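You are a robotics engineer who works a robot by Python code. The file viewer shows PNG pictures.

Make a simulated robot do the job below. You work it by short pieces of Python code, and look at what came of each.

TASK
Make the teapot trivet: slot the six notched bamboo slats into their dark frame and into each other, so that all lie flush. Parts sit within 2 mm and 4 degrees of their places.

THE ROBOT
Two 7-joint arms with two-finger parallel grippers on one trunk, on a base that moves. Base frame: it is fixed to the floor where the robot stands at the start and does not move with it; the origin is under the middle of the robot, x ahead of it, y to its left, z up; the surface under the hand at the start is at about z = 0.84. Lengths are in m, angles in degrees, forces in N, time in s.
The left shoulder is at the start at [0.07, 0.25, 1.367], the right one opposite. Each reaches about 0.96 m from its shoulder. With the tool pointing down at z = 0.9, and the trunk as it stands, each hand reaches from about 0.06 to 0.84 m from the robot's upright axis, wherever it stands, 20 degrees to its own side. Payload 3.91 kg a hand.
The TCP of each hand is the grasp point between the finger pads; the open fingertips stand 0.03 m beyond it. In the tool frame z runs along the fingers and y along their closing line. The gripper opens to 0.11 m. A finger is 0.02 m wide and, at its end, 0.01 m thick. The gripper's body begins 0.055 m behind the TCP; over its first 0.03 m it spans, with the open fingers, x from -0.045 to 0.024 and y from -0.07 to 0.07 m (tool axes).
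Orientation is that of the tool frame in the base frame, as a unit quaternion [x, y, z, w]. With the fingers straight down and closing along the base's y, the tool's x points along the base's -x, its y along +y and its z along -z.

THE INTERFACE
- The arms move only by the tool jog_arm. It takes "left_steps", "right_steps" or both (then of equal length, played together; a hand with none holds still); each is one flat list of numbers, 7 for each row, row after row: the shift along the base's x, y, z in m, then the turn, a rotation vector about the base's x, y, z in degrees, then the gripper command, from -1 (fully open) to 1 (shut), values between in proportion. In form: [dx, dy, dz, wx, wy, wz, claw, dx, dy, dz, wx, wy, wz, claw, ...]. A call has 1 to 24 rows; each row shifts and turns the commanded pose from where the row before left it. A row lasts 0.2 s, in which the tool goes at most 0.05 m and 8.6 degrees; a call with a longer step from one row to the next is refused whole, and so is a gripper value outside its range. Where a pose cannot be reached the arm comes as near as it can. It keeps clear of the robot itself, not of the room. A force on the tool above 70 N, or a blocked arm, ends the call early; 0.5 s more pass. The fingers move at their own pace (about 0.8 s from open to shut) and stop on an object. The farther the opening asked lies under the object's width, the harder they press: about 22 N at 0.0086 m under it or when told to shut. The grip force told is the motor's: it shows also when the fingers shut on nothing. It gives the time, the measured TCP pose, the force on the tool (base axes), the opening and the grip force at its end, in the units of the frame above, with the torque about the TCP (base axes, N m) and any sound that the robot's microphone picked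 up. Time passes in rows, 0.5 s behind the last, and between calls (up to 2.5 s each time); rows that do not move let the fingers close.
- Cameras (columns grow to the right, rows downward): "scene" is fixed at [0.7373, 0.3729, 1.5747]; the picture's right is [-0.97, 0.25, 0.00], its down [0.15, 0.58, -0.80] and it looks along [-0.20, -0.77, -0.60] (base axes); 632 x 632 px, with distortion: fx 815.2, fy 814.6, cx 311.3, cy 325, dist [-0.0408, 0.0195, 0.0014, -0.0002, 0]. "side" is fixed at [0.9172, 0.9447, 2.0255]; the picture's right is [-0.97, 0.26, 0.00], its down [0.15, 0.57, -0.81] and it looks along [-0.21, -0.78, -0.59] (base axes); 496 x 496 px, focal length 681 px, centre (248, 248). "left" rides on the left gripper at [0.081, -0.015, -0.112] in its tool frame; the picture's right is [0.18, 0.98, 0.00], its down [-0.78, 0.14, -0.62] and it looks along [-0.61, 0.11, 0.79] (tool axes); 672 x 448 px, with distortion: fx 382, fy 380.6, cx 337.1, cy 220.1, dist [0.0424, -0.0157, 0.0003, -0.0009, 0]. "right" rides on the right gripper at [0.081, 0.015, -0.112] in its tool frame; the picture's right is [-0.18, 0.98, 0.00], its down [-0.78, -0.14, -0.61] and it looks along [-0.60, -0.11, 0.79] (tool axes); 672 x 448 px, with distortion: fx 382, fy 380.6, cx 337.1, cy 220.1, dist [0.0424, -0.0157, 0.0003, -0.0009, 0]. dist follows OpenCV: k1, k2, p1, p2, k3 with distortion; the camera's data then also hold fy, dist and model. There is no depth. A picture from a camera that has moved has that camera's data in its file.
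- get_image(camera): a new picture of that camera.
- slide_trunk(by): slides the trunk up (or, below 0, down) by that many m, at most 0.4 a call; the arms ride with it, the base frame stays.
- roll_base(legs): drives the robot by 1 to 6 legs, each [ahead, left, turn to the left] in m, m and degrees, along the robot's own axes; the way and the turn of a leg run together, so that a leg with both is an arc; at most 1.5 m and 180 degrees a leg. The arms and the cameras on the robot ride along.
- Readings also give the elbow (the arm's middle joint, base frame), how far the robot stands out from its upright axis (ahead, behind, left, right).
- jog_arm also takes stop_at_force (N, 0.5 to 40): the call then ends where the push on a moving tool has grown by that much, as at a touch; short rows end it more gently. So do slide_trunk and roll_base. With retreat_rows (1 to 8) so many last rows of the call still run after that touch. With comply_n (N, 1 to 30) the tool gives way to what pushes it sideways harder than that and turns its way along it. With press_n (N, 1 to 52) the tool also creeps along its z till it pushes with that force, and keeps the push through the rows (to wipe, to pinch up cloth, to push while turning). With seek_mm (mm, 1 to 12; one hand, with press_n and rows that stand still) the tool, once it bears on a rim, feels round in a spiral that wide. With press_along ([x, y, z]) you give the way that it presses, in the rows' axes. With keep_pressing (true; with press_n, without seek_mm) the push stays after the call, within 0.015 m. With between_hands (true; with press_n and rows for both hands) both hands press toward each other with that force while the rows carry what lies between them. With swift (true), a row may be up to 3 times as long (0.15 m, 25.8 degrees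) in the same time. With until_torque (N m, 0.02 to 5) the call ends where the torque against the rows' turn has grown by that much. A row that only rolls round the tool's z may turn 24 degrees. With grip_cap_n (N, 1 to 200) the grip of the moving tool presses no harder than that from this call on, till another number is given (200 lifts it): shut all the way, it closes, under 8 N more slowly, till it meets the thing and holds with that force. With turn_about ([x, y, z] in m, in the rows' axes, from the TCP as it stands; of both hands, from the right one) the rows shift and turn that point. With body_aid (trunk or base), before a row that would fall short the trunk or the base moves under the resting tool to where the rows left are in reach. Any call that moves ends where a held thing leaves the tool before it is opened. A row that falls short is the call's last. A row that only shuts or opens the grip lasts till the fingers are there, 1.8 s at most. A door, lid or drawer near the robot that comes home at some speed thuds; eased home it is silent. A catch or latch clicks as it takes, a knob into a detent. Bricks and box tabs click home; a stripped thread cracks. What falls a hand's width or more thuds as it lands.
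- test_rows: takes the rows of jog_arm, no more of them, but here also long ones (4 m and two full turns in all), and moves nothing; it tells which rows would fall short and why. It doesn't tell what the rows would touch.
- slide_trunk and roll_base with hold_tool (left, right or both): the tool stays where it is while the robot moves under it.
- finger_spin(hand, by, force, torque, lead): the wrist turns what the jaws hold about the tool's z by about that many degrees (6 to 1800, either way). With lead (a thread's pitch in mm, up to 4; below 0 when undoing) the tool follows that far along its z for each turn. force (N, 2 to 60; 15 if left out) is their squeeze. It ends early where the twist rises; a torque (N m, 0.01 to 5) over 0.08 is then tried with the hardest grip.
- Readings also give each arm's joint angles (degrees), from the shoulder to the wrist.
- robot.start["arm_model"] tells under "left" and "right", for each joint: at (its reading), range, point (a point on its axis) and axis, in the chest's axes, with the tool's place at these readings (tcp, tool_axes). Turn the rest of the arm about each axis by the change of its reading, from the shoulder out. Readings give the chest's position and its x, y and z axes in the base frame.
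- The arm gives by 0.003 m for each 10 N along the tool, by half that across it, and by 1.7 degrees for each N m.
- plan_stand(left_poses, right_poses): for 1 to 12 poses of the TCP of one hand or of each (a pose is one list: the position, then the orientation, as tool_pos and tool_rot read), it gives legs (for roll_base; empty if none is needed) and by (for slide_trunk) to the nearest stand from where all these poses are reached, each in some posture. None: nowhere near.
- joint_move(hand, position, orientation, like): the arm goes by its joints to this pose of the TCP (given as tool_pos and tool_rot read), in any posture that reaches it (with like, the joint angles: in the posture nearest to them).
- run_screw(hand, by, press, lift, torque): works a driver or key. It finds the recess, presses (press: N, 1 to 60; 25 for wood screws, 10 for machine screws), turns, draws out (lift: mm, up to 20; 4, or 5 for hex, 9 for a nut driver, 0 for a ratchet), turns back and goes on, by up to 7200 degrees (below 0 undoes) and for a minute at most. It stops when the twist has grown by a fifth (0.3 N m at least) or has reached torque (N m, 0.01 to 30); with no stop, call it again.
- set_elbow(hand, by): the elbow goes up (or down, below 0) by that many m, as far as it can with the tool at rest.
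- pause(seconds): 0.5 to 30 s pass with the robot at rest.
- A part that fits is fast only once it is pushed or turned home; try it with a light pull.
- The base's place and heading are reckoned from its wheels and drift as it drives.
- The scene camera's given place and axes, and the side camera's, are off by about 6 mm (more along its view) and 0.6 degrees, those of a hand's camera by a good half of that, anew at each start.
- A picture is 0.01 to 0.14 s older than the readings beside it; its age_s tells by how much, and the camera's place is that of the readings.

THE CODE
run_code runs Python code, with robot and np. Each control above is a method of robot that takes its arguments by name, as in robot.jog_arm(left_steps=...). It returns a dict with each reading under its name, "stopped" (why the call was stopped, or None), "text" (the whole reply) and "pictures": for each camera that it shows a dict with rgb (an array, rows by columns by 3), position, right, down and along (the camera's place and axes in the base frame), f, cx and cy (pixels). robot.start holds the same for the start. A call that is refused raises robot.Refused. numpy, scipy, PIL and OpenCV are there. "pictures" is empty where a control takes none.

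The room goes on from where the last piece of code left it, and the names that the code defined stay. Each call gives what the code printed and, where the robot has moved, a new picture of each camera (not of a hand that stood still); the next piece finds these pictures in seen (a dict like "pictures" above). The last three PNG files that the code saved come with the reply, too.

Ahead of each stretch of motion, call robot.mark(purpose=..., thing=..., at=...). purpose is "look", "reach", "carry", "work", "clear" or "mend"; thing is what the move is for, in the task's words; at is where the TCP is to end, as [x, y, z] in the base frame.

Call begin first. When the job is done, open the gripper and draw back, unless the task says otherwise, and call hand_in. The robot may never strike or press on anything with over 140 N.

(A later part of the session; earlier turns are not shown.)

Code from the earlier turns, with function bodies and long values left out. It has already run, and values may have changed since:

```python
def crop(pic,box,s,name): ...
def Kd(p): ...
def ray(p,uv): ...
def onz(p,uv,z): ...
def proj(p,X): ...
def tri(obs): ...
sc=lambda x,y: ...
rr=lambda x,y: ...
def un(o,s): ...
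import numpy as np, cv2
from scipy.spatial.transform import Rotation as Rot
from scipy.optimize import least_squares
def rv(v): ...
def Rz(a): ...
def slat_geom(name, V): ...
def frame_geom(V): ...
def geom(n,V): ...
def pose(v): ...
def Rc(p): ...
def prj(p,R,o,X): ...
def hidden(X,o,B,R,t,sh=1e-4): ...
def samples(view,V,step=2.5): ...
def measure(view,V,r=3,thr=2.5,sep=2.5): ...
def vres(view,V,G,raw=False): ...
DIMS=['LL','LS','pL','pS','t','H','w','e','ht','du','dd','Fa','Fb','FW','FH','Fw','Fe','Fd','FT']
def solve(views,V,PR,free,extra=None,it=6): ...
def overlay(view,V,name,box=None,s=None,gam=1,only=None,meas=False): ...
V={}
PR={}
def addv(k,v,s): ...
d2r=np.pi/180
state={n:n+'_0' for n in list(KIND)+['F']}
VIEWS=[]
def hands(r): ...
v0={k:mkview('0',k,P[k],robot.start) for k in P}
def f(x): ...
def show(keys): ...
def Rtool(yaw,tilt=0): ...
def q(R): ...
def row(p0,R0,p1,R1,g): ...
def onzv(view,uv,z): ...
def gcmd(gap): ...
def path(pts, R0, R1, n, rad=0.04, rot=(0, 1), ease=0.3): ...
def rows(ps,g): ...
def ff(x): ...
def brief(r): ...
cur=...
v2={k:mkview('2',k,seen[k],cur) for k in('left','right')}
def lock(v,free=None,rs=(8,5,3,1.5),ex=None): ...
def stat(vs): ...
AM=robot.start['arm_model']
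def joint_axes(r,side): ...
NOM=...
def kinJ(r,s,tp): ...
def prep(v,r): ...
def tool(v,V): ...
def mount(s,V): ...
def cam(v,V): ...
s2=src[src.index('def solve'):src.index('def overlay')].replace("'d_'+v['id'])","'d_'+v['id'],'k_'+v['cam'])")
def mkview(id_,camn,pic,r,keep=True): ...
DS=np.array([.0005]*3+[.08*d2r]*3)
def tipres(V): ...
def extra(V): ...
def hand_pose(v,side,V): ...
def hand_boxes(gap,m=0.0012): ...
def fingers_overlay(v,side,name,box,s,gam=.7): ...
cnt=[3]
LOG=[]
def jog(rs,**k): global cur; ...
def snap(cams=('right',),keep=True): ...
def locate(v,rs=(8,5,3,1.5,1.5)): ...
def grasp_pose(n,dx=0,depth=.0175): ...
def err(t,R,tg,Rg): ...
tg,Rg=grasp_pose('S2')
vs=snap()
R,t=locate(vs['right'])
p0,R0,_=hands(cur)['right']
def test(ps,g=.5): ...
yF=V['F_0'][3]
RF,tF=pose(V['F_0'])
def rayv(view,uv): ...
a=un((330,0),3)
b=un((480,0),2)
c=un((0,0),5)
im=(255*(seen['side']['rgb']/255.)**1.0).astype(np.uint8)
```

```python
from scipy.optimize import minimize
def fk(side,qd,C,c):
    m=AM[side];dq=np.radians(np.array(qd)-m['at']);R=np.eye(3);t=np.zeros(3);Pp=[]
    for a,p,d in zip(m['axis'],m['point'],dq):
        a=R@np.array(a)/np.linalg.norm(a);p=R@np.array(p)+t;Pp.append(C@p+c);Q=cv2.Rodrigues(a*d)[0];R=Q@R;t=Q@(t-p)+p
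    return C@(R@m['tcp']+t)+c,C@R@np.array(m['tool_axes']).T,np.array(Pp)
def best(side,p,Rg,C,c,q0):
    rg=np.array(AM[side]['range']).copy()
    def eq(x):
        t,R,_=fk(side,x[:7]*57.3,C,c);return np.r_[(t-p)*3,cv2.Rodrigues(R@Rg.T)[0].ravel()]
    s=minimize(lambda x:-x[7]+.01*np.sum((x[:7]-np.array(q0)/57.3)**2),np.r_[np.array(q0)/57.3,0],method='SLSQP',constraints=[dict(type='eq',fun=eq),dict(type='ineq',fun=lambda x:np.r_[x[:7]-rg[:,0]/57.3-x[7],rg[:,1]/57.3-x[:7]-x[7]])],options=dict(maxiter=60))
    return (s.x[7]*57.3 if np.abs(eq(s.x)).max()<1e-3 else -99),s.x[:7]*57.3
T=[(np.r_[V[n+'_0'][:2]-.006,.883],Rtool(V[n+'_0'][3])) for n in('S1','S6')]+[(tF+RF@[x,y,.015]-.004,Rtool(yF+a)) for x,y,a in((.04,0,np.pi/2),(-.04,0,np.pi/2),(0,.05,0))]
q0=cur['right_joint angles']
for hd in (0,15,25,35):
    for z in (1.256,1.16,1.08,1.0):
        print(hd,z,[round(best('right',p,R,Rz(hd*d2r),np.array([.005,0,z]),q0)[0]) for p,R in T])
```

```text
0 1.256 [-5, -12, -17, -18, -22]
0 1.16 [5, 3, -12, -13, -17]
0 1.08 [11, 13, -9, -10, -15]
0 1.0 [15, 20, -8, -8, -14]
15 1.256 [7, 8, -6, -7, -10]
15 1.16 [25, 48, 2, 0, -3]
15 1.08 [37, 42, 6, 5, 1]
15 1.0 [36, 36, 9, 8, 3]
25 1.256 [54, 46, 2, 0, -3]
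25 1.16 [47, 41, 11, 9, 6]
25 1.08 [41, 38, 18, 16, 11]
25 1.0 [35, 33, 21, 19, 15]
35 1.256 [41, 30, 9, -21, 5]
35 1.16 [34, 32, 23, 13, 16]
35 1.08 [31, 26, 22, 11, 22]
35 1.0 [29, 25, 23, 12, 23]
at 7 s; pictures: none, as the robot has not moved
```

```python
pl,Rl,_=hands(cur)['left'];ql=cur['left_joint angles']
for hd,z in((0,1.256),(0,1.19),(0,1.126),(15,1.126),(30,1.126)):
    m,ql=best('left',pl+[-.003,.001,.003],Rl,Rz(hd*d2r),np.array([.005,0,z]),ql);print(hd,z,round(m,1),np.round(ql),fk('left',ql,Rz(hd*d2r),np.array([.005,0,z]))[2][3])
for p,R in T+[(T[1][0]+[0,0,.08],T[1][1]),(T[3][0]+[0,0,.08],T[3][1]),(T[4][0]+[0,0,.08],T[4][1])]:
    m,qq=best('right',p,R,Rz(30*d2r),np.array([.005,0,1.126]),q0);print(round(m),np.round(qq),fk('right',qq,Rz(30*d2r),np.array([.005,0,1.126]))[2][3]@RF)
for r_ in (1.5,1.5):
    for v in VIEWS: measure(v,V,r=r_)
    SD=solve(VIEWS,V,PR,list(V),extra,it=10)
show(DIMS+['cam_right','S2_0','F_0']);stat(VIEWS[-2:])
```

```text
0 1.256 3.1 [  81.   62.  -89.  141. -110.   60. -156.] [0.2763 0.5946 1.2231]
0 1.19 -99 [  81.   62.  -89.  141. -110.   60. -156.] [0.2763 0.5946 1.1571]
0 1.126 -99 [  81.   62.  -89.  141. -110.   60. -156.] [0.2763 0.5946 1.0931]
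15 1.126 8.5 [  87.   39.  -71.  128.  -89.   74. -164.] [0.2522 0.5743 1.1188]
30 1.126 -0.6 [  85.   21.  -71.  117.  -90.   76. -173.] [0.2028 0.5489 1.1035]
40 [ 57. 107. -76.  95.  98. -72.  40.] [ 0.4998 -0.3958  1.1857]
34 [ 50. 113. -86.  69. 119. -66.   2.] [ 0.4774 -0.4063  1.2173]
20 [-46. 127.  23. 118. 101. -54.   9.] [ 0.6063 -0.1387  1.2862]
15 [-46. 132.  25. 129.  97. -51.  24.] [ 0.5995 -0.1071  1.3058]
14 [-52. 133.  32. 118. 102. -54. 107.] [ 0.6081 -0.0812  1.2871]
32 [ 67. 115. -80.  69. 103. -83.   6.] [ 0.4508 -0.4309  1.191 ]
15 [-32. 132.  24. 129. 110. -57.  17.] [ 0.5703 -0.1419  1.3507]
19 [-47. 128.  40. 118. 107. -67. 104.] [ 0.6052 -0.1236  1.2919]
LL [194.11] +- [0.29]
LS [154.65] +- [0.24]
pL [49.89] +- [0.08]
pS [39.89] +- [0.07]
t [9.93] +- [0.02]
H [21.76] +- [0.05]
w [11.37] +- [0.04]
e [9.36] +- [0.05]
ht [10.34] +- [0.06]
du [11.08] +- [0.05]
dd [10.42] +- [0.04]
Fa [138.25] +- [0.22]
Fb [178.12] +- [0.27]
FW [16.64] +- [0.04]
FH [18.62] +- [0.1]
Fw [11.4] +- [0.05]
Fe [9.54] +- [0.04]
Fd [8.68] +- [0.07]
FT [28.26] +- [0.13]
cam_right [-0.77 -5.23  3.25  4.84 -1.84  1.27] +- [0.38 0.45 0.75 2.29 2.12 1.9 ]
S2_0 [ 639.88 -513.3   872.49 -292.35   -0.     -0.01] +- [1.42 1.31 1.33 1.88 0.1  0.1 ]
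F_0 [ 564.27  -53.31  873.01 -397.15   -0.      0.  ] +- [1.17 1.27 1.31 1.84 0.1  0.1 ]
2right {'S1': (181, 0.15), 'S2': (180, 0.11), 'S3': (128, 0.08), 'S4': (287, 0.13), 'S5': (283, 0.1), 'S6': (286, 0.06)}
3right {'S1': (278, 0.23), 'S2': (308, 0.13), 'S3': (174, 0.11), 'S4': (394, 0.14), 'S5': (293, 0.15), 'S6': (185, 0.08)}
at 7 s; pictures: none, as the robot has not moved
```

```python
pL_=RF@[.31,.275,0]+[0,0,1.05];x=least_squares(ff,[-1.3,.3]).x;RL_=Rtool(*x);print(pL_,np.degrees(x),best('left',pL_,RL_,Rz(30*d2r),np.array([.005,0,1.126]),ql))
robot.mark(purpose='reach',thing='long bamboo slat with three top notches',at=[.634,-.519,.883])
cur=robot.slide_trunk(by=-.13,hold_tool='both');print(cur['text'])
vs=snap();R,t=locate(vs['right']);tg,Rg=grasp_pose('S2');print(err(t,R,tg,Rg))
```

```text
[0.3922 0.1337 1.05  ] [-50.6996  31.6985] (np.float64(14.880754149569844), array([  97.1324,   22.2333,  -82.6678,  122.7889,  -90.6149,   65.3136, -157.1192]))
clock: 9.8
left_tool_pos: [0.4193, 0.1489, 1.0506]
left_tool_rot: [0.471, 0.839, -0.133, 0.238]
left_force: [0.2, -0.4, 0.3]
left_ft_torque: [0.01, -0.01, 0.02]
left_finger_gap: 0.1098
left_gripper_force: 0.0
left_joint angles: [96.1, 60.9, -78.4, 139.3, -87.0, 69.1, -157.7]
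left_elbow: [0.2799, 0.5901, 1.1555]
right_tool_pos: [0.6332, -0.5189, 0.9097]
right_tool_rot: [0.148, 0.989, 0.0, -0.004]
right_force: [-0.7, -0.2, 0.2]
right_ft_torque: [0.0, -0.02, 0.04]
right_finger_gap: 0.0257
right_gripper_force: 0.1
right_joint angles: [-50.0, 146.7, 0.3, 78.5, 152.4, -50.3, 9.0]
right_elbow: [0.3424, -0.4709, 1.3266]
trunk travel left (down, up): [-0.562, 0.378]
robot x, y, heading: [0.0007, 0.0023, 0.2]
stands out: [0.686, 0.29, 0.661, 0.58]
chest position: [0.0048, -0.0018, 1.1269]
chest axes: [[1.0, 0.0, -0.0036], [0.0, 1.0, 0.0003], [0.0036, -0.0003, 1.0]]
d [-0.13 -0.19  0.04 -2.21 -0.33 -0.99] +- [0.03 0.01 0.03 0.19 0.43 0.13]
4right {'S1': (280, 0.22), 'S2': (268, 0.13), 'S3': (165, 0.12), 'S4': (384, 0.17), 'S5': (265, 0.13), 'S6': (159, 0.06)}
(array([-2.55,  0.14, 28.19]), array([ 0.21,  0.35, -0.03]))
at 10 s; pictures: scene, side
```

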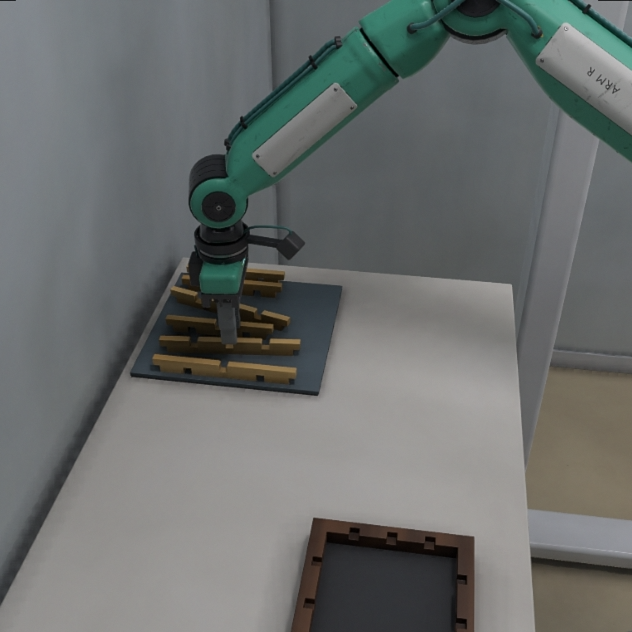

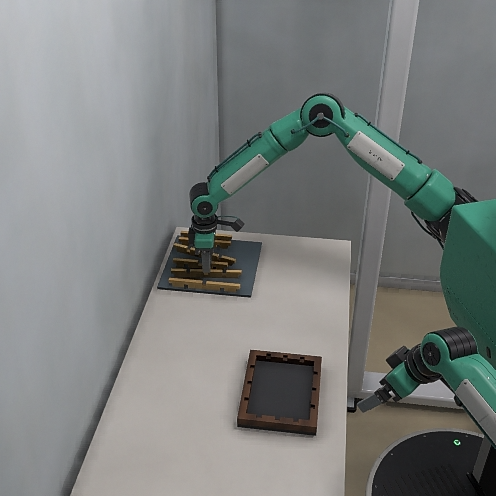

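```python
def ok(**k):
    t=robot.test_rows(**k)['text']
    if not t.startswith('every'): raise RuntimeError(t)
rs=rows(path([t,tg],R,Rg,4),gcmd(.026));ok(right_steps=rs);jog(rs)
vs=snap();R,t=locate(vs['right']);e=err(t,R,tg,Rg);print(e);vpre=vs['right']
if abs(e[0][1])<2.5 and abs(e[0][2])<2.5:
    jog([0,0,0,0,0,0,1.])
```

```text
None | t 11.1 pos [0.6349, -0.5191, 0.8815] rot [0.148, 0.989, 0.0, 0.0] F [0.3, 0.2, 1.2] T [0.01, 0.0, 0.02] gap 0.0257 0.1 J [-53.6, 142.6, 6.3, 77.7, 144.4, -49.8, 13.6] {}
d [-0.24 -0.29 -0.71 -3.67  0.36 -0.97] +- [0.01 0.01 0.02 0.16 0.41 0.14]
5right {'S1': (326, 0.19), 'S2': (347, 0.13), 'S3': (169, 0.12), 'S4': (415, 0.19), 'S5': (179, 0.16), 'S6': (29, 0.12)}
(array([ 0.22, -0.23, -1.28]), array([ 0.17, -0.09, -0.  ]))
None | t 11.6 pos [0.635, -0.519, 0.8816] rot [0.148, 0.989, 0.0, 0.0] F [0.3, 0.0, 0.4] T [0.01, 0.03, 0.02] gap 0.0093 22.2 J [-53.7, 142.6, 6.3, 77.6, 144.5, -49.9, 13.6] {}
at 12 s; pictures: scene, right, side
```

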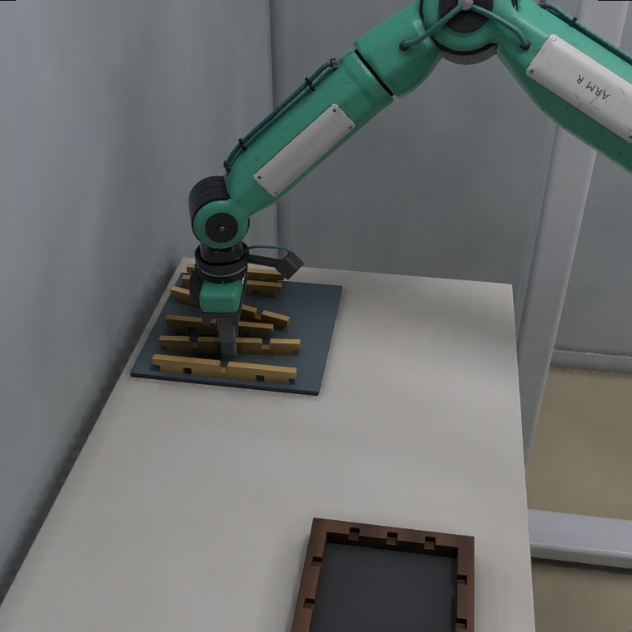

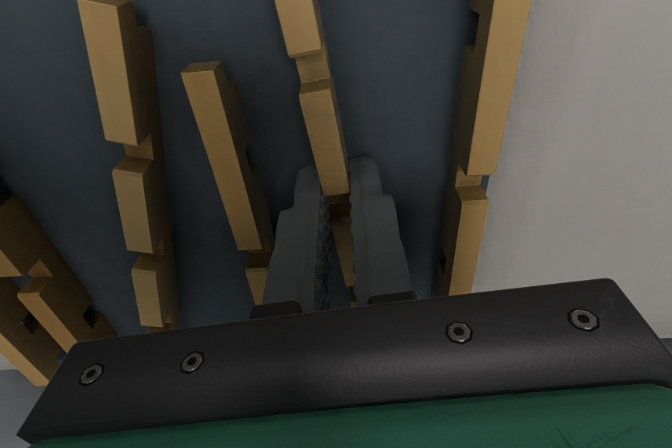

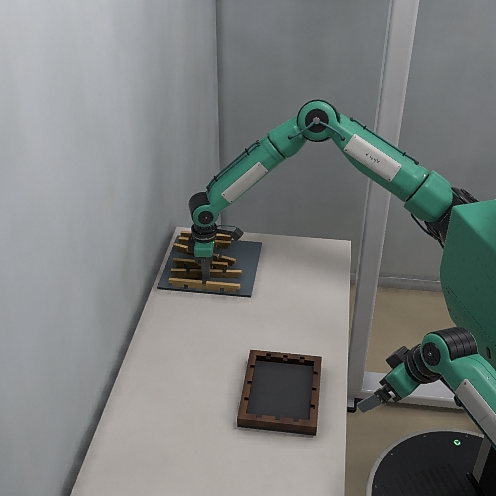

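```python
FLAT=np.array([.003,.003,1e-5,.03,1e-5,1e-5])
def newpose(n,v,sg):
    k=f'{n}_{cnt[0]}';addv(k,v,sg);state[n]=k;return k
def tovec(R,t):
    ya=np.arctan2(R[1,0],R[0,0])
    for _ in range(3): w=Rot.from_matrix(Rz(-ya)@R).as_rotvec();ya+=w[2]
    return np.r_[t,ya,w[:2]]
def inhand(n):
    old=V[state[n]].copy();k=newpose(n,old,FLAT);v=snap()['right'];v['skip']=[n];locate(v);v['skip']=[]
    lock(v,[k],rs=(5,3,1.5,1.5));R,t=tool(v,V);Rs,ts=pose(V[k]);G=(R.T@Rs,R.T@(ts-t))
    print('moved',(V[k]-old)*1000,'in hand',G[1]*1000,np.degrees(Rot.from_matrix(np.diag([-1.,1,-1])@G[0]).as_rotvec()));stat([v]);return G,R,t,v
GH,R,t,vg=inhand('S2')
slot=tF+RF@[.04,0,0]
robot.mark(purpose='carry',thing='long bamboo slat with three top notches, into the far slots of the frame',at=[float(slot[0]),float(slot[1]),.885])
pv=Rz(-30*d2r)@np.r_[slot[:2],.965];Rv=Rtool(yF+np.pi/2-30*d2r)
n=13;rs=rows(path([t,t+[0,0,.075],pv],R,Rv,n,rot=(.3,1),rad=.04),1.)
pl,Rl,_=hands(cur)['left'];ls=rows(path([pl,pL_],Rl,RL_,n),-1)
ok(right_steps=rs,left_steps=ls);jog(rs,left_steps=ls)
if cur['stopped'] is None and 'out of reach' not in cur['text']:
    del state['S2']
    va=snap(('right','left'))
    cur=robot.roll_base(legs=[[0,0,30]],hold_tool='left');print(cur['text'])
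```

```text
d [-0.2  -0.22 -0.51 -3.65  0.32 -0.4 ] +- [0.02 0.01 0.02 0.18 0.46 0.15]
6right {'S1': (353, 0.2), 'S3': (217, 0.13), 'S4': (427, 0.2), 'S5': (180, 0.17), 'S6': (29, 0.13)}
moved [-0.136  -0.1162  0.0012 -0.2809  0.0001 -0.0002] in hand [ 0.4304 -0.1186 11.4844] [-0.1781  0.0734 -0.0476]
6right {'S1': (353, 0.2), 'S2': (223, 0.13), 'S3': (217, 0.13), 'S4': (427, 0.2), 'S5': (180, 0.17), 'S6': (29, 0.13)}
None | t 14.7 pos [0.4812, -0.365, 0.9627] rot [-0.317, 0.948, -0.004, 0.002] F [-0.1, 1.0, 0.3] T [0.0, -0.01, 0.01] gap 0.0093 21.7 J [-30.6, 130.2, 16.8, 119.4, 113.0, -57.7, 2.8] {}
clock: 19.2
left_tool_pos: [0.3969, 0.1289, 1.0501]
left_tool_rot: [0.421, 0.866, -0.12, 0.243]
left_force: [0.6, 0.3, -0.4]
left_ft_torque: [0.0, -0.02, -0.02]
left_finger_gap: 0.1098
left_gripper_force: 0.0
left_joint angles: [96.2, 22.0, -81.2, 122.6, -90.5, 66.7, -157.8]
left_elbow: [0.2044, 0.5497, 1.1664]
right_tool_pos: [0.5987, -0.0849, 0.9622]
right_tool_rot: [-0.545, 0.838, -0.001, 0.002]
right_force: [0.2, 0.0, 0.0]
right_ft_torque: [-0.01, -0.01, 0.03]
right_finger_gap: 0.0093
right_gripper_force: 21.8
right_joint angles: [-30.3, 130.2, 16.8, 119.5, 113.1, -57.9, 2.9]
right_elbow: [0.4588, -0.3774, 1.3428]
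trunk travel left (down, up): [-0.561, 0.379]
robot x, y, heading: [0.0019, 0.0008, 29.4]
stands out: [0.54, 0.29, 0.448, 0.641]
chest position: [0.0036, 0.0, 1.1261]
chest axes: [[0.8726, 0.4884, -0.0035], [-0.4884, 0.8726, 0.0011], [0.0036, 0.0008, 1.0]]
at 19 s; pictures: scene, right, left, side
```

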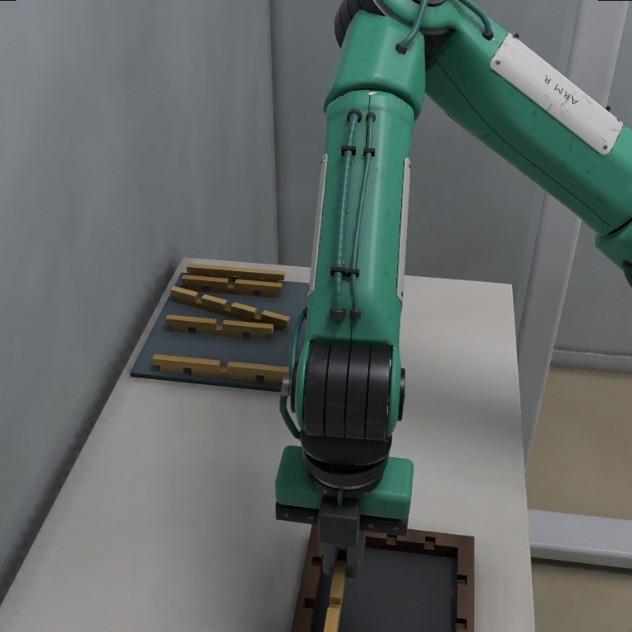

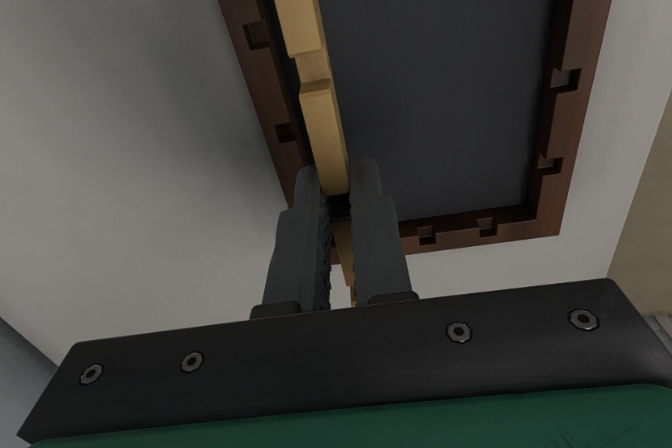

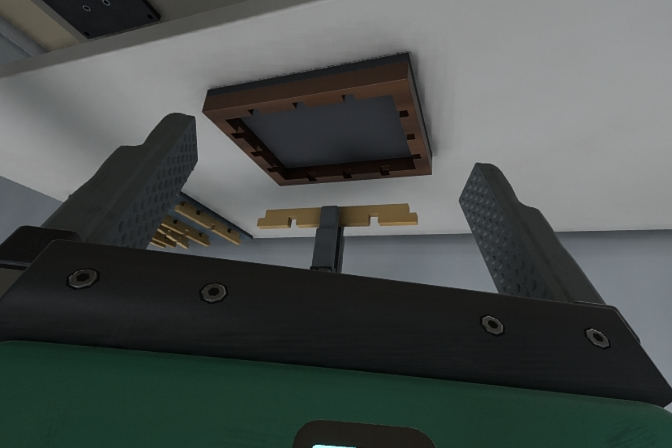

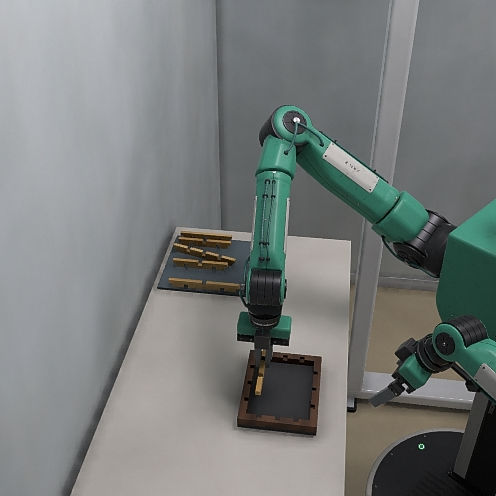

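```python
def kinJ(r,s,tp):
    A,Pp,_=joint_axes(r,s);C=np.array(r['chest axes']).T;J=np.zeros((6,16));J[:3,:7]=np.cross(A,tp-Pp).T;J[3:,:7]=A.T;J[:3,7:10]=C;J[:3,10:13]=np.cross(C.T,tp-Pp[1]).T;J[3:,10:13]=C
    if C[1,0]>.2: J[0,13]=J[1,14]=J[5,15]=1;J[:3,15]=np.cross([0,0,1],tp)
    return J
addv('odo',np.zeros(3),np.array([.004,.004,.015]))
def tool(v,V):
    d=V['d_'+v['id']]+v['J']@np.r_[V['k_'+v['cam']],V['odo']];return rv(d[3:])@v['tR'],v['tcp']+d[:3]
def hand_pose(v,side,V):
    if v['cam']==side: R,t=tool(v,V)
    elif side in v.get('link',{}): R,t=tool(v['link'][side],V)
    else:
        tp,tR,_=v['hands'][side];d=kinJ(v['r'],side,tp)@np.r_[V['k_'+side],V['odo']];R,t=rv(d[3:])@tR,tp+d[:3]
    return t,R,v['hands'][side][2]
exec(s2.replace("'k_'+v['cam'])","'k_'+v['cam'],'odo')"))
for v in VIEWS: prep(v,v['r'])
VIEWS[:]=[v for v in VIEWS if v is not va['right']]
locate(va['left'])
def held(n,G,cams=('right','left','scene')):
    k=newpose(n,np.zeros(6),np.array([.002]*3+[.02]*3));vs=snap(cams)
    def pred():
        R,t=tool(vs['right'],V);V[k]=tovec(R@G[0],t+R@G[1]);PR[k]=(V[k].copy(),PR[k][1])
    for s in('right','left'):
        if s not in vs: continue
        v=vs[s];v['skip']=[n];kd='d_'+v['id'];PR[kd]=(np.zeros(6),DS*6)
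        for r_ in(14,8,5,3,1.5,1.5): pred();sd=lock(v,rs=(r_,))
        PR[kd]=(np.zeros(6),DS);v['skip']=[];print(s,'d',np.round(V[kd]*1000,2))
    pred();x0=V[k].copy()
    for r_ in(3,1.5,1.5):
        for v in vs.values(): measure(v,V,r=r_)
        sd=solve(list(vs.values()),V,PR,[k])
    print('seen-predicted',np.round(np.r_[Rz(x0[3]).T@(V[k]-x0)[:3],(V[k]-x0)[3:]]*1000,2),'+-',np.round(sd[k]*1000,2));stat(vs.values())
    return vs,x0
def rel(x):
    RF,tF=pose(V[state['F']]);R,t=pose(x);a=tovec(RF.T@R,RF.T@(t-tF));return np.round(np.r_[a[:3]*1000,np.degrees(a[3:])],2)
vs,x0=held('S2',GH);print(rel(x0),rel(V[state['S2']]))
overlay(vs['right'],V,'a.png',box=(200,0,640,320),s=3,gam=.6);overlay(vs['left'],V,'b.png',only=('F','S2'),gam=.6);overlay(vs['scene'],V,'c.png',only=('F','S2'),gam=.6)
```

```text
d [-0.29  0.21  0.33 -1.63 -0.39  1.25] +- [0.16 0.09 0.16 0.3  0.47 0.28]
7left {'S1': (17, 0.1), 'S3': (14, 0.27), 'S4': (3, 0.05), 'S5': (1, 0.05), 'S6': (1, 0.17), 'F': (578, 0.1)}
right d [ -1.85  -7.91  -1.04  67.17 -18.46 -24.03]
left d [ 0.43  3.82  0.21 -1.79 -1.02 11.75]
seen-predicted [ -0.63   0.27   1.69   3.41  -0.36 -16.51] +- [0.05 0.05 0.13 0.58 1.61 2.03]
8right {'F': (541, 0.34), 'S2': (218, 0.09)}
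8left {'S1': (24, 0.22), 'S3': (17, 0.15), 'S4': (7, 0.11), 'S5': (1, 0.02), 'S6': (1, 0.16), 'F': (584, 0.11), 'S2': (29, 0.74)}
8scene {'S1': (84, 0.1), 'S3': (68, 0.1), 'S4': (65, 0.06), 'S5': (49, 0.07), 'S6': (32, 0.14), 'F': (164, 0.08), 'S2': (16, 0.88)}
[ 43.9  -16.48  78.84  87.72   0.27  -4.21] [ 43.61 -17.1   80.52  87.92   0.25  -5.16]
at 19 s; pictures: a.png, b.png, c.png
```

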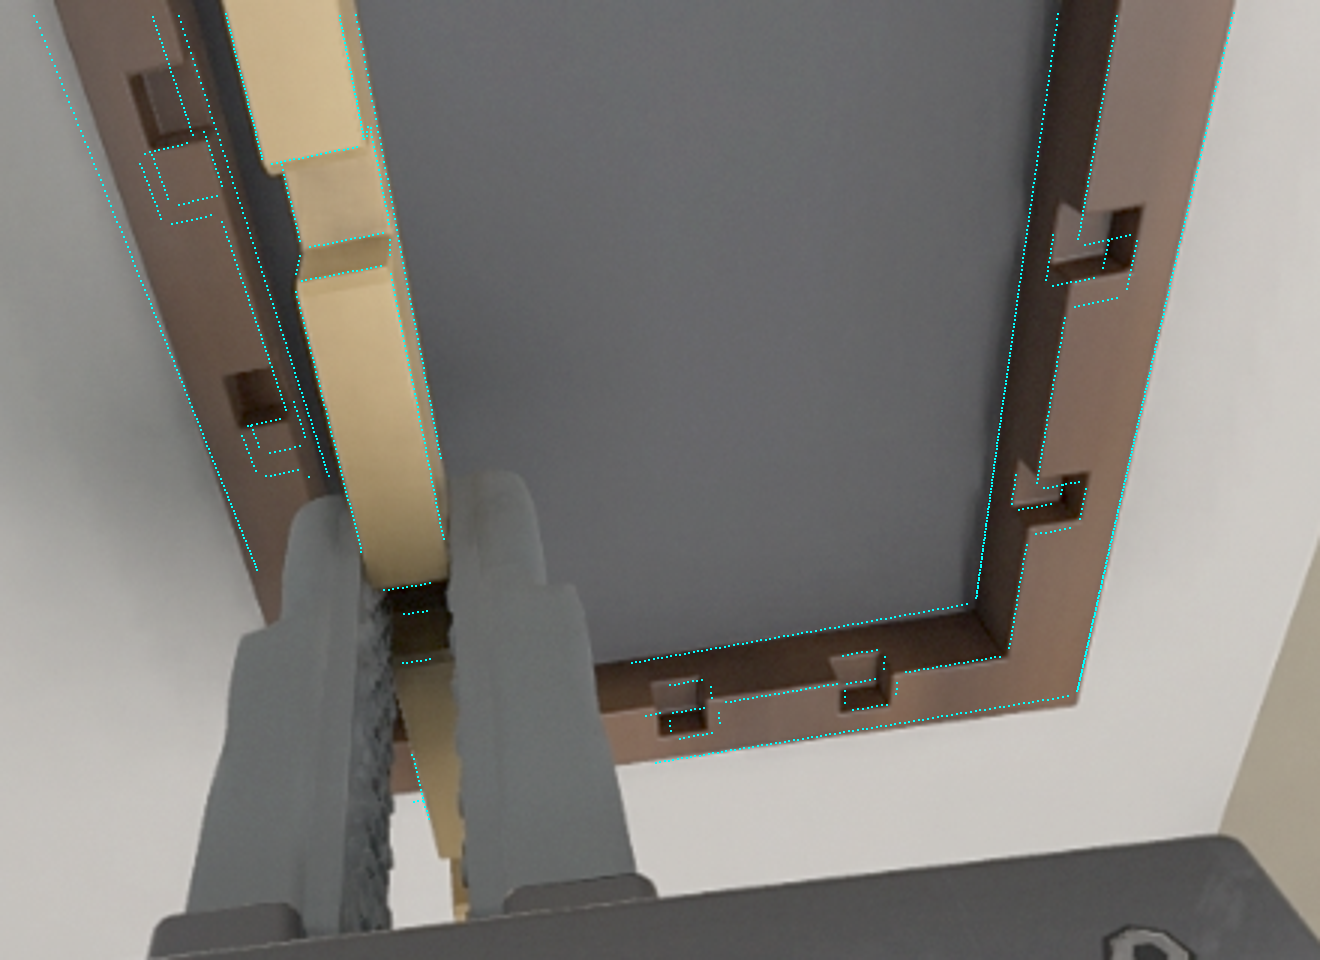

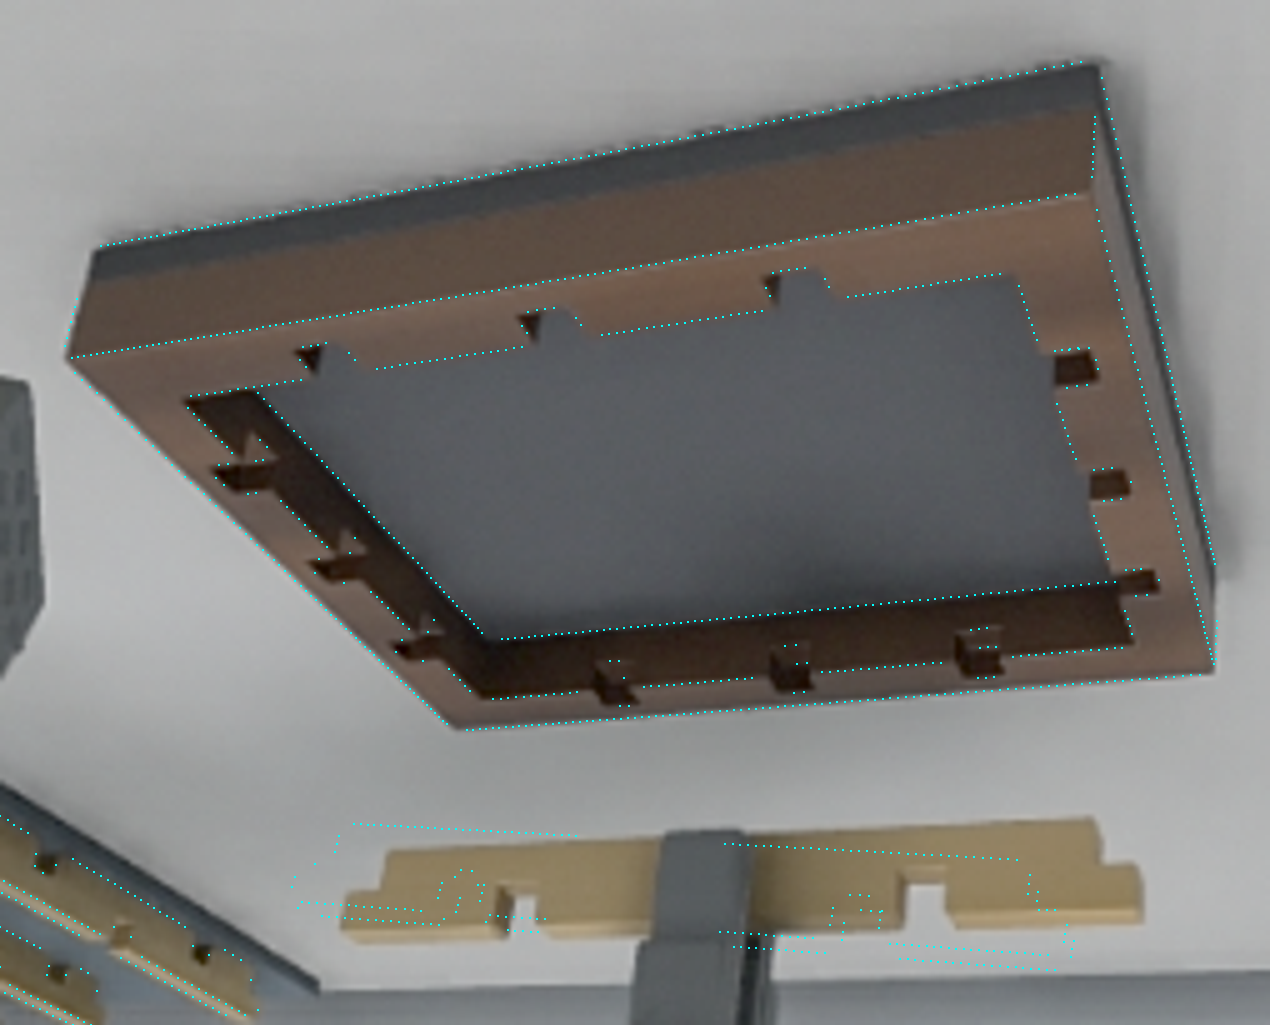

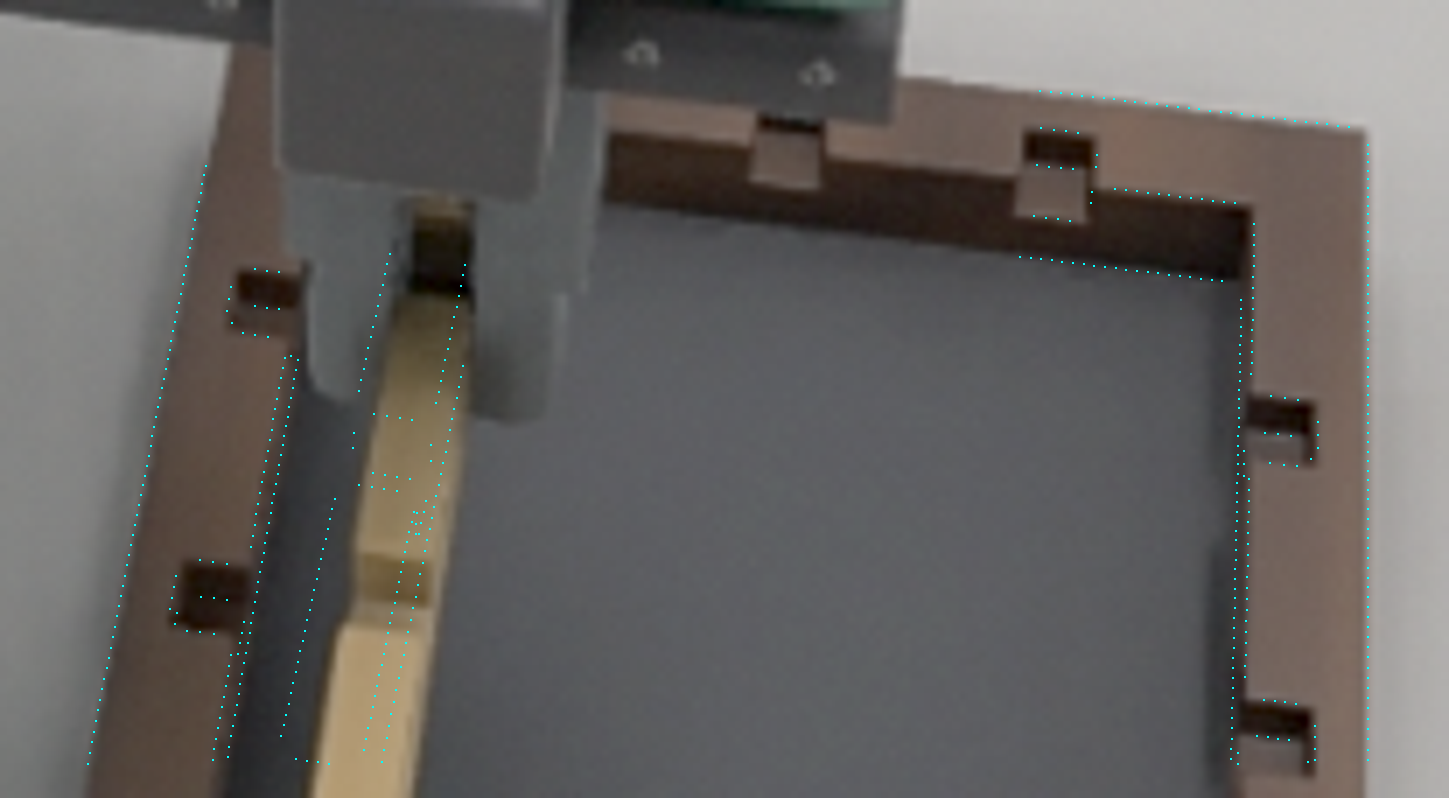

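```python
vl=vs['left'];vl['M'].pop('S2',None);V['d_'+vl['id']][:]=0;V['odo'][:]=[0.001,0,.0115];vl['c']=3
solve([vl],V,PR,['odo','d_'+vl['id']],it=20);vl['c']=.4;print(V['odo'])
def coarse(v,rng=.004,st=.001):
    # grid search of the tool's shift on image gradients
    from scipy.ndimage import gaussian_filter as gf
    im=np.sqrt(v['pic']['rgb'].astype(float));gx=gf(im,(1.5,1.5,0),order=(0,1,0));gy=gf(im,(1.5,1.5,0),order=(1,0,0))
    S=samples(v,V);X=[];N=[];Wt=[]
    for n,s in S.items():
        if n in v.get('skip',()): continue
        E=geom(n,V)[0];Ro,t=pose(V[v['objs'][n]]);X.append((E[s['ei'],0]*(1-s['s'][:,None])+E[s['ei'],1]*s['s'][:,None])@Ro.T+t);N.append(s['n']);Wt.append(1/np.sqrt(np.bincount(s['ei'])[s['ei']]))
    X=np.concatenate(X);N=np.concatenate(N);Wt=np.concatenate(Wt);R,o=cam(v,V);g=np.arange(-rng,rng+1e-9,st);bs=-1
    for d in np.stack(np.meshgrid(g,g,np.arange(-.003,.0031,.001)),-1).reshape(-1,3):
        u=np.round(prj(v['pic'],R,o+d,X)).astype(int);x=np.clip(u[:,0],0,im.shape[1]-1);y=np.clip(u[:,1],0,im.shape[0]-1)
        sc_=(Wt*np.minimum(np.linalg.norm(gx[y,x]*N[:,:1]+gy[y,x]*N[:,1:],axis=1),.8)).sum()
        if sc_>bs: bs,bd=sc_,d
    V['d_'+v['id']][:3]+=bd
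def fit_held(vs,n,G,rng=.004):
    k=vs['right']['objs'][n]
    def pred():
        R,t=tool(vs['right'],V);V[k]=tovec(R@G[0],t+R@G[1]);PR[k]=(V[k].copy(),PR[k][1])
    for s in('right','left'):
        if s not in vs: continue
        v=vs[s];v['skip']=[n];kd='d_'+v['id'];V[kd][:]=0;PR[kd]=(np.zeros(6),DS*np.array([6,6,6,2,2,2]));pred();coarse(v,rng if s=='right' else .003)
        for r_ in(4,2.5,1.5,1.5): pred();sd=lock(v,rs=(r_,))
        PR[kd]=(np.zeros(6),DS);v['skip']=[];print(s,'d',np.round(V[kd]*1000,2))
    pred();x0=V[k].copy()
    for r_ in(3,1.5,1.5):
        for v in vs.values(): measure(v,V,r=r_)
        sd=solve(list(vs.values()),V,PR,[k])
    print('seen-predicted',np.round(np.r_[Rz(x0[3]).T@(V[k]-x0)[:3],(V[k]-x0)[3:]]*1000,2),'+-',np.round(sd[k]*1000,2));stat(vs.values())
    return x0
def held(n,G,cams=('right','left','scene')):
    newpose(n,np.zeros(6),np.array([.002]*3+[.02]*3));vs=snap(cams);x0=fit_held(vs,n,G);print('pred',rel(x0),'seen',rel(V[state[n]]));return vs,x0
x0=fit_held(vs,'S2',GH,.008);print(rel(x0),rel(V[state['S2']]))
overlay(vs['right'],V,'a.png',box=(200,0,640,320),s=3,gam=.6);overlay(vs['left'],V,'b.png',only=('F','S2'),gam=.6);overlay(vs['scene'],V,'c.png',only=('F','S2'),gam=.6)
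```

```text
[ 0.0019 -0.0009  0.0117]
right d [ 0.36  0.63 -0.49  3.41 -0.07 -1.8 ]
left d [ 0.04  0.06  0.23 -1.77 -0.98  0.05]
seen-predicted [-0.19  0.15  0.41  1.92  0.18  1.79] +- [0.03 0.03 0.05 0.47 1.54 0.79]
8right {'F': (774, 0.15), 'S2': (220, 0.11)}
8left {'S1': (24, 0.22), 'S3': (17, 0.15), 'S4': (7, 0.11), 'S5': (1, 0.02), 'S6': (1, 0.16), 'F': (584, 0.11), 'S2': (131, 0.16)}
8scene {'S1': (78, 0.1), 'S3': (60, 0.09), 'S4': (57, 0.06), 'S5': (39, 0.1), 'S6': (25, 0.15), 'F': (134, 0.09), 'S2': (33, 0.3)}
[43.   -1.73 79.39 89.68 -0.29 -0.45] [42.85 -1.92 79.8  89.79 -0.28 -0.35]
at 19 s; pictures: a.png, b.png, c.png
```

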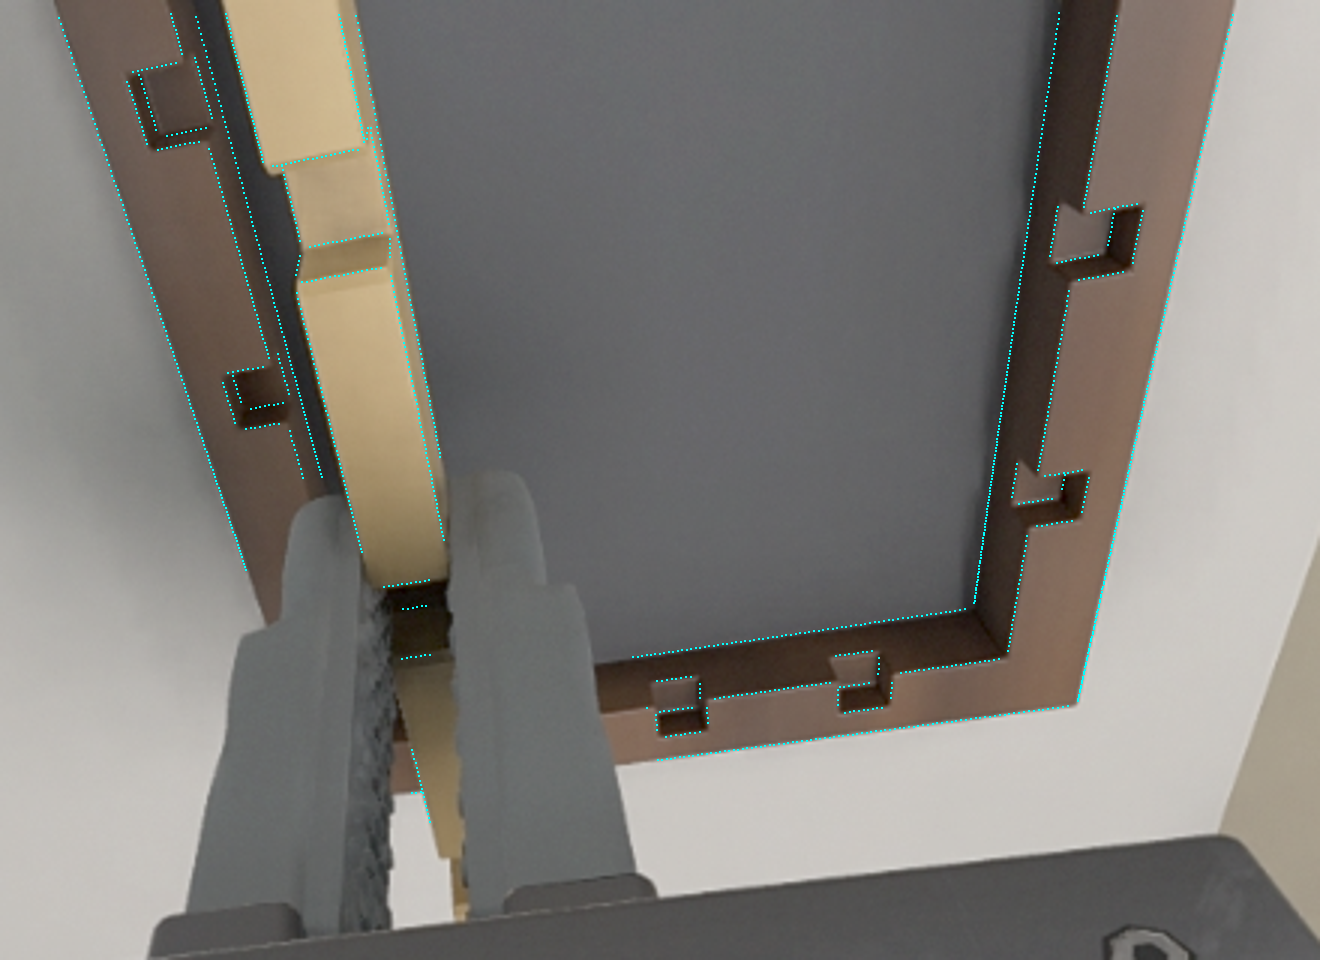

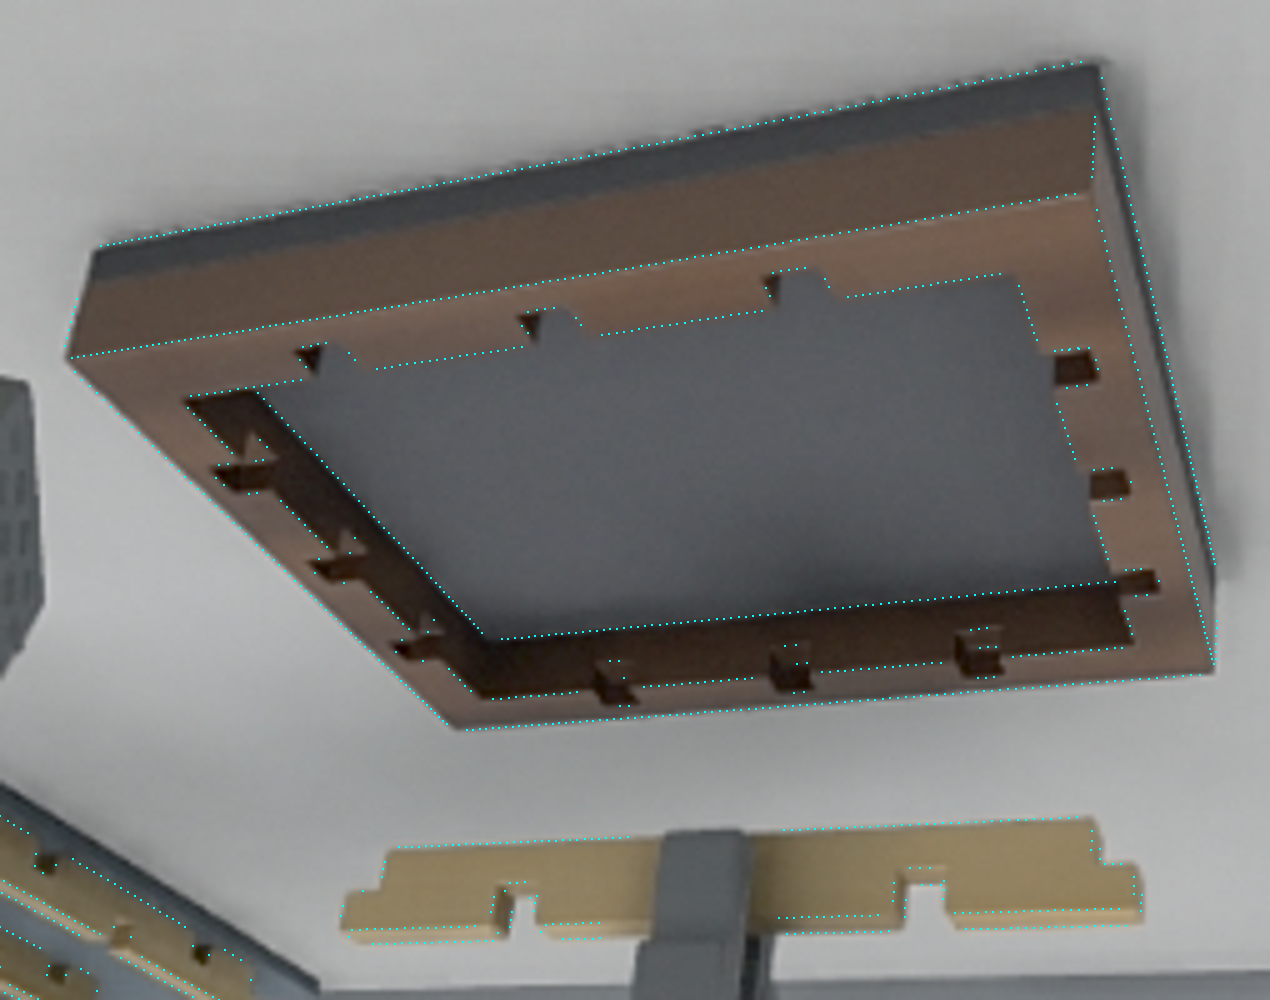

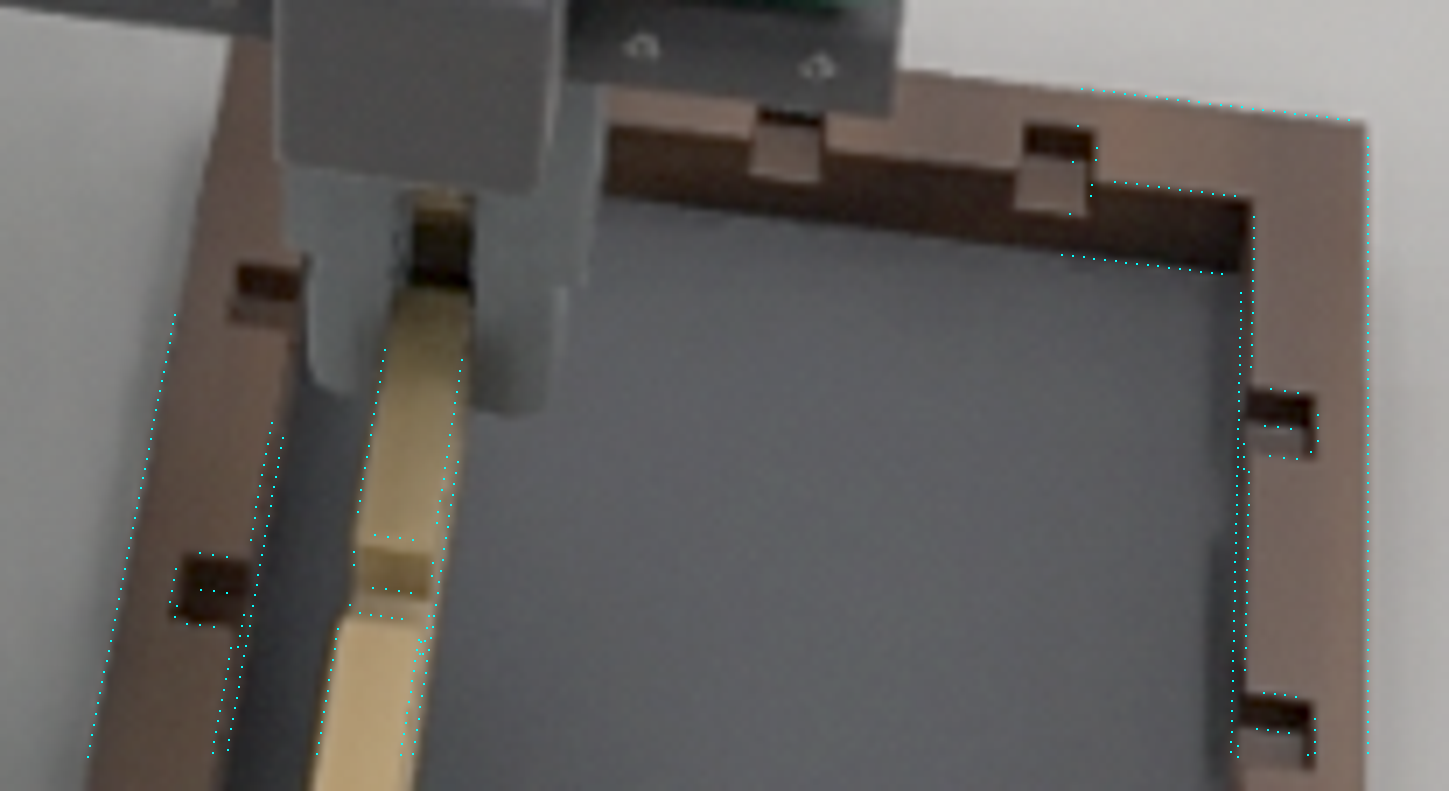

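```python
crop(vs['right']['pic'],(270,20,360,120),12,'a.png');crop(vs['left']['pic'],(250,190,425,240),9,'b.png');crop((255*(vg['pic']['rgb']/255.)**.6).astype(np.uint8),(0,100,200,340),6,'c.png')
```

```text
at 19 s; pictures: a.png, b.png, c.png
```

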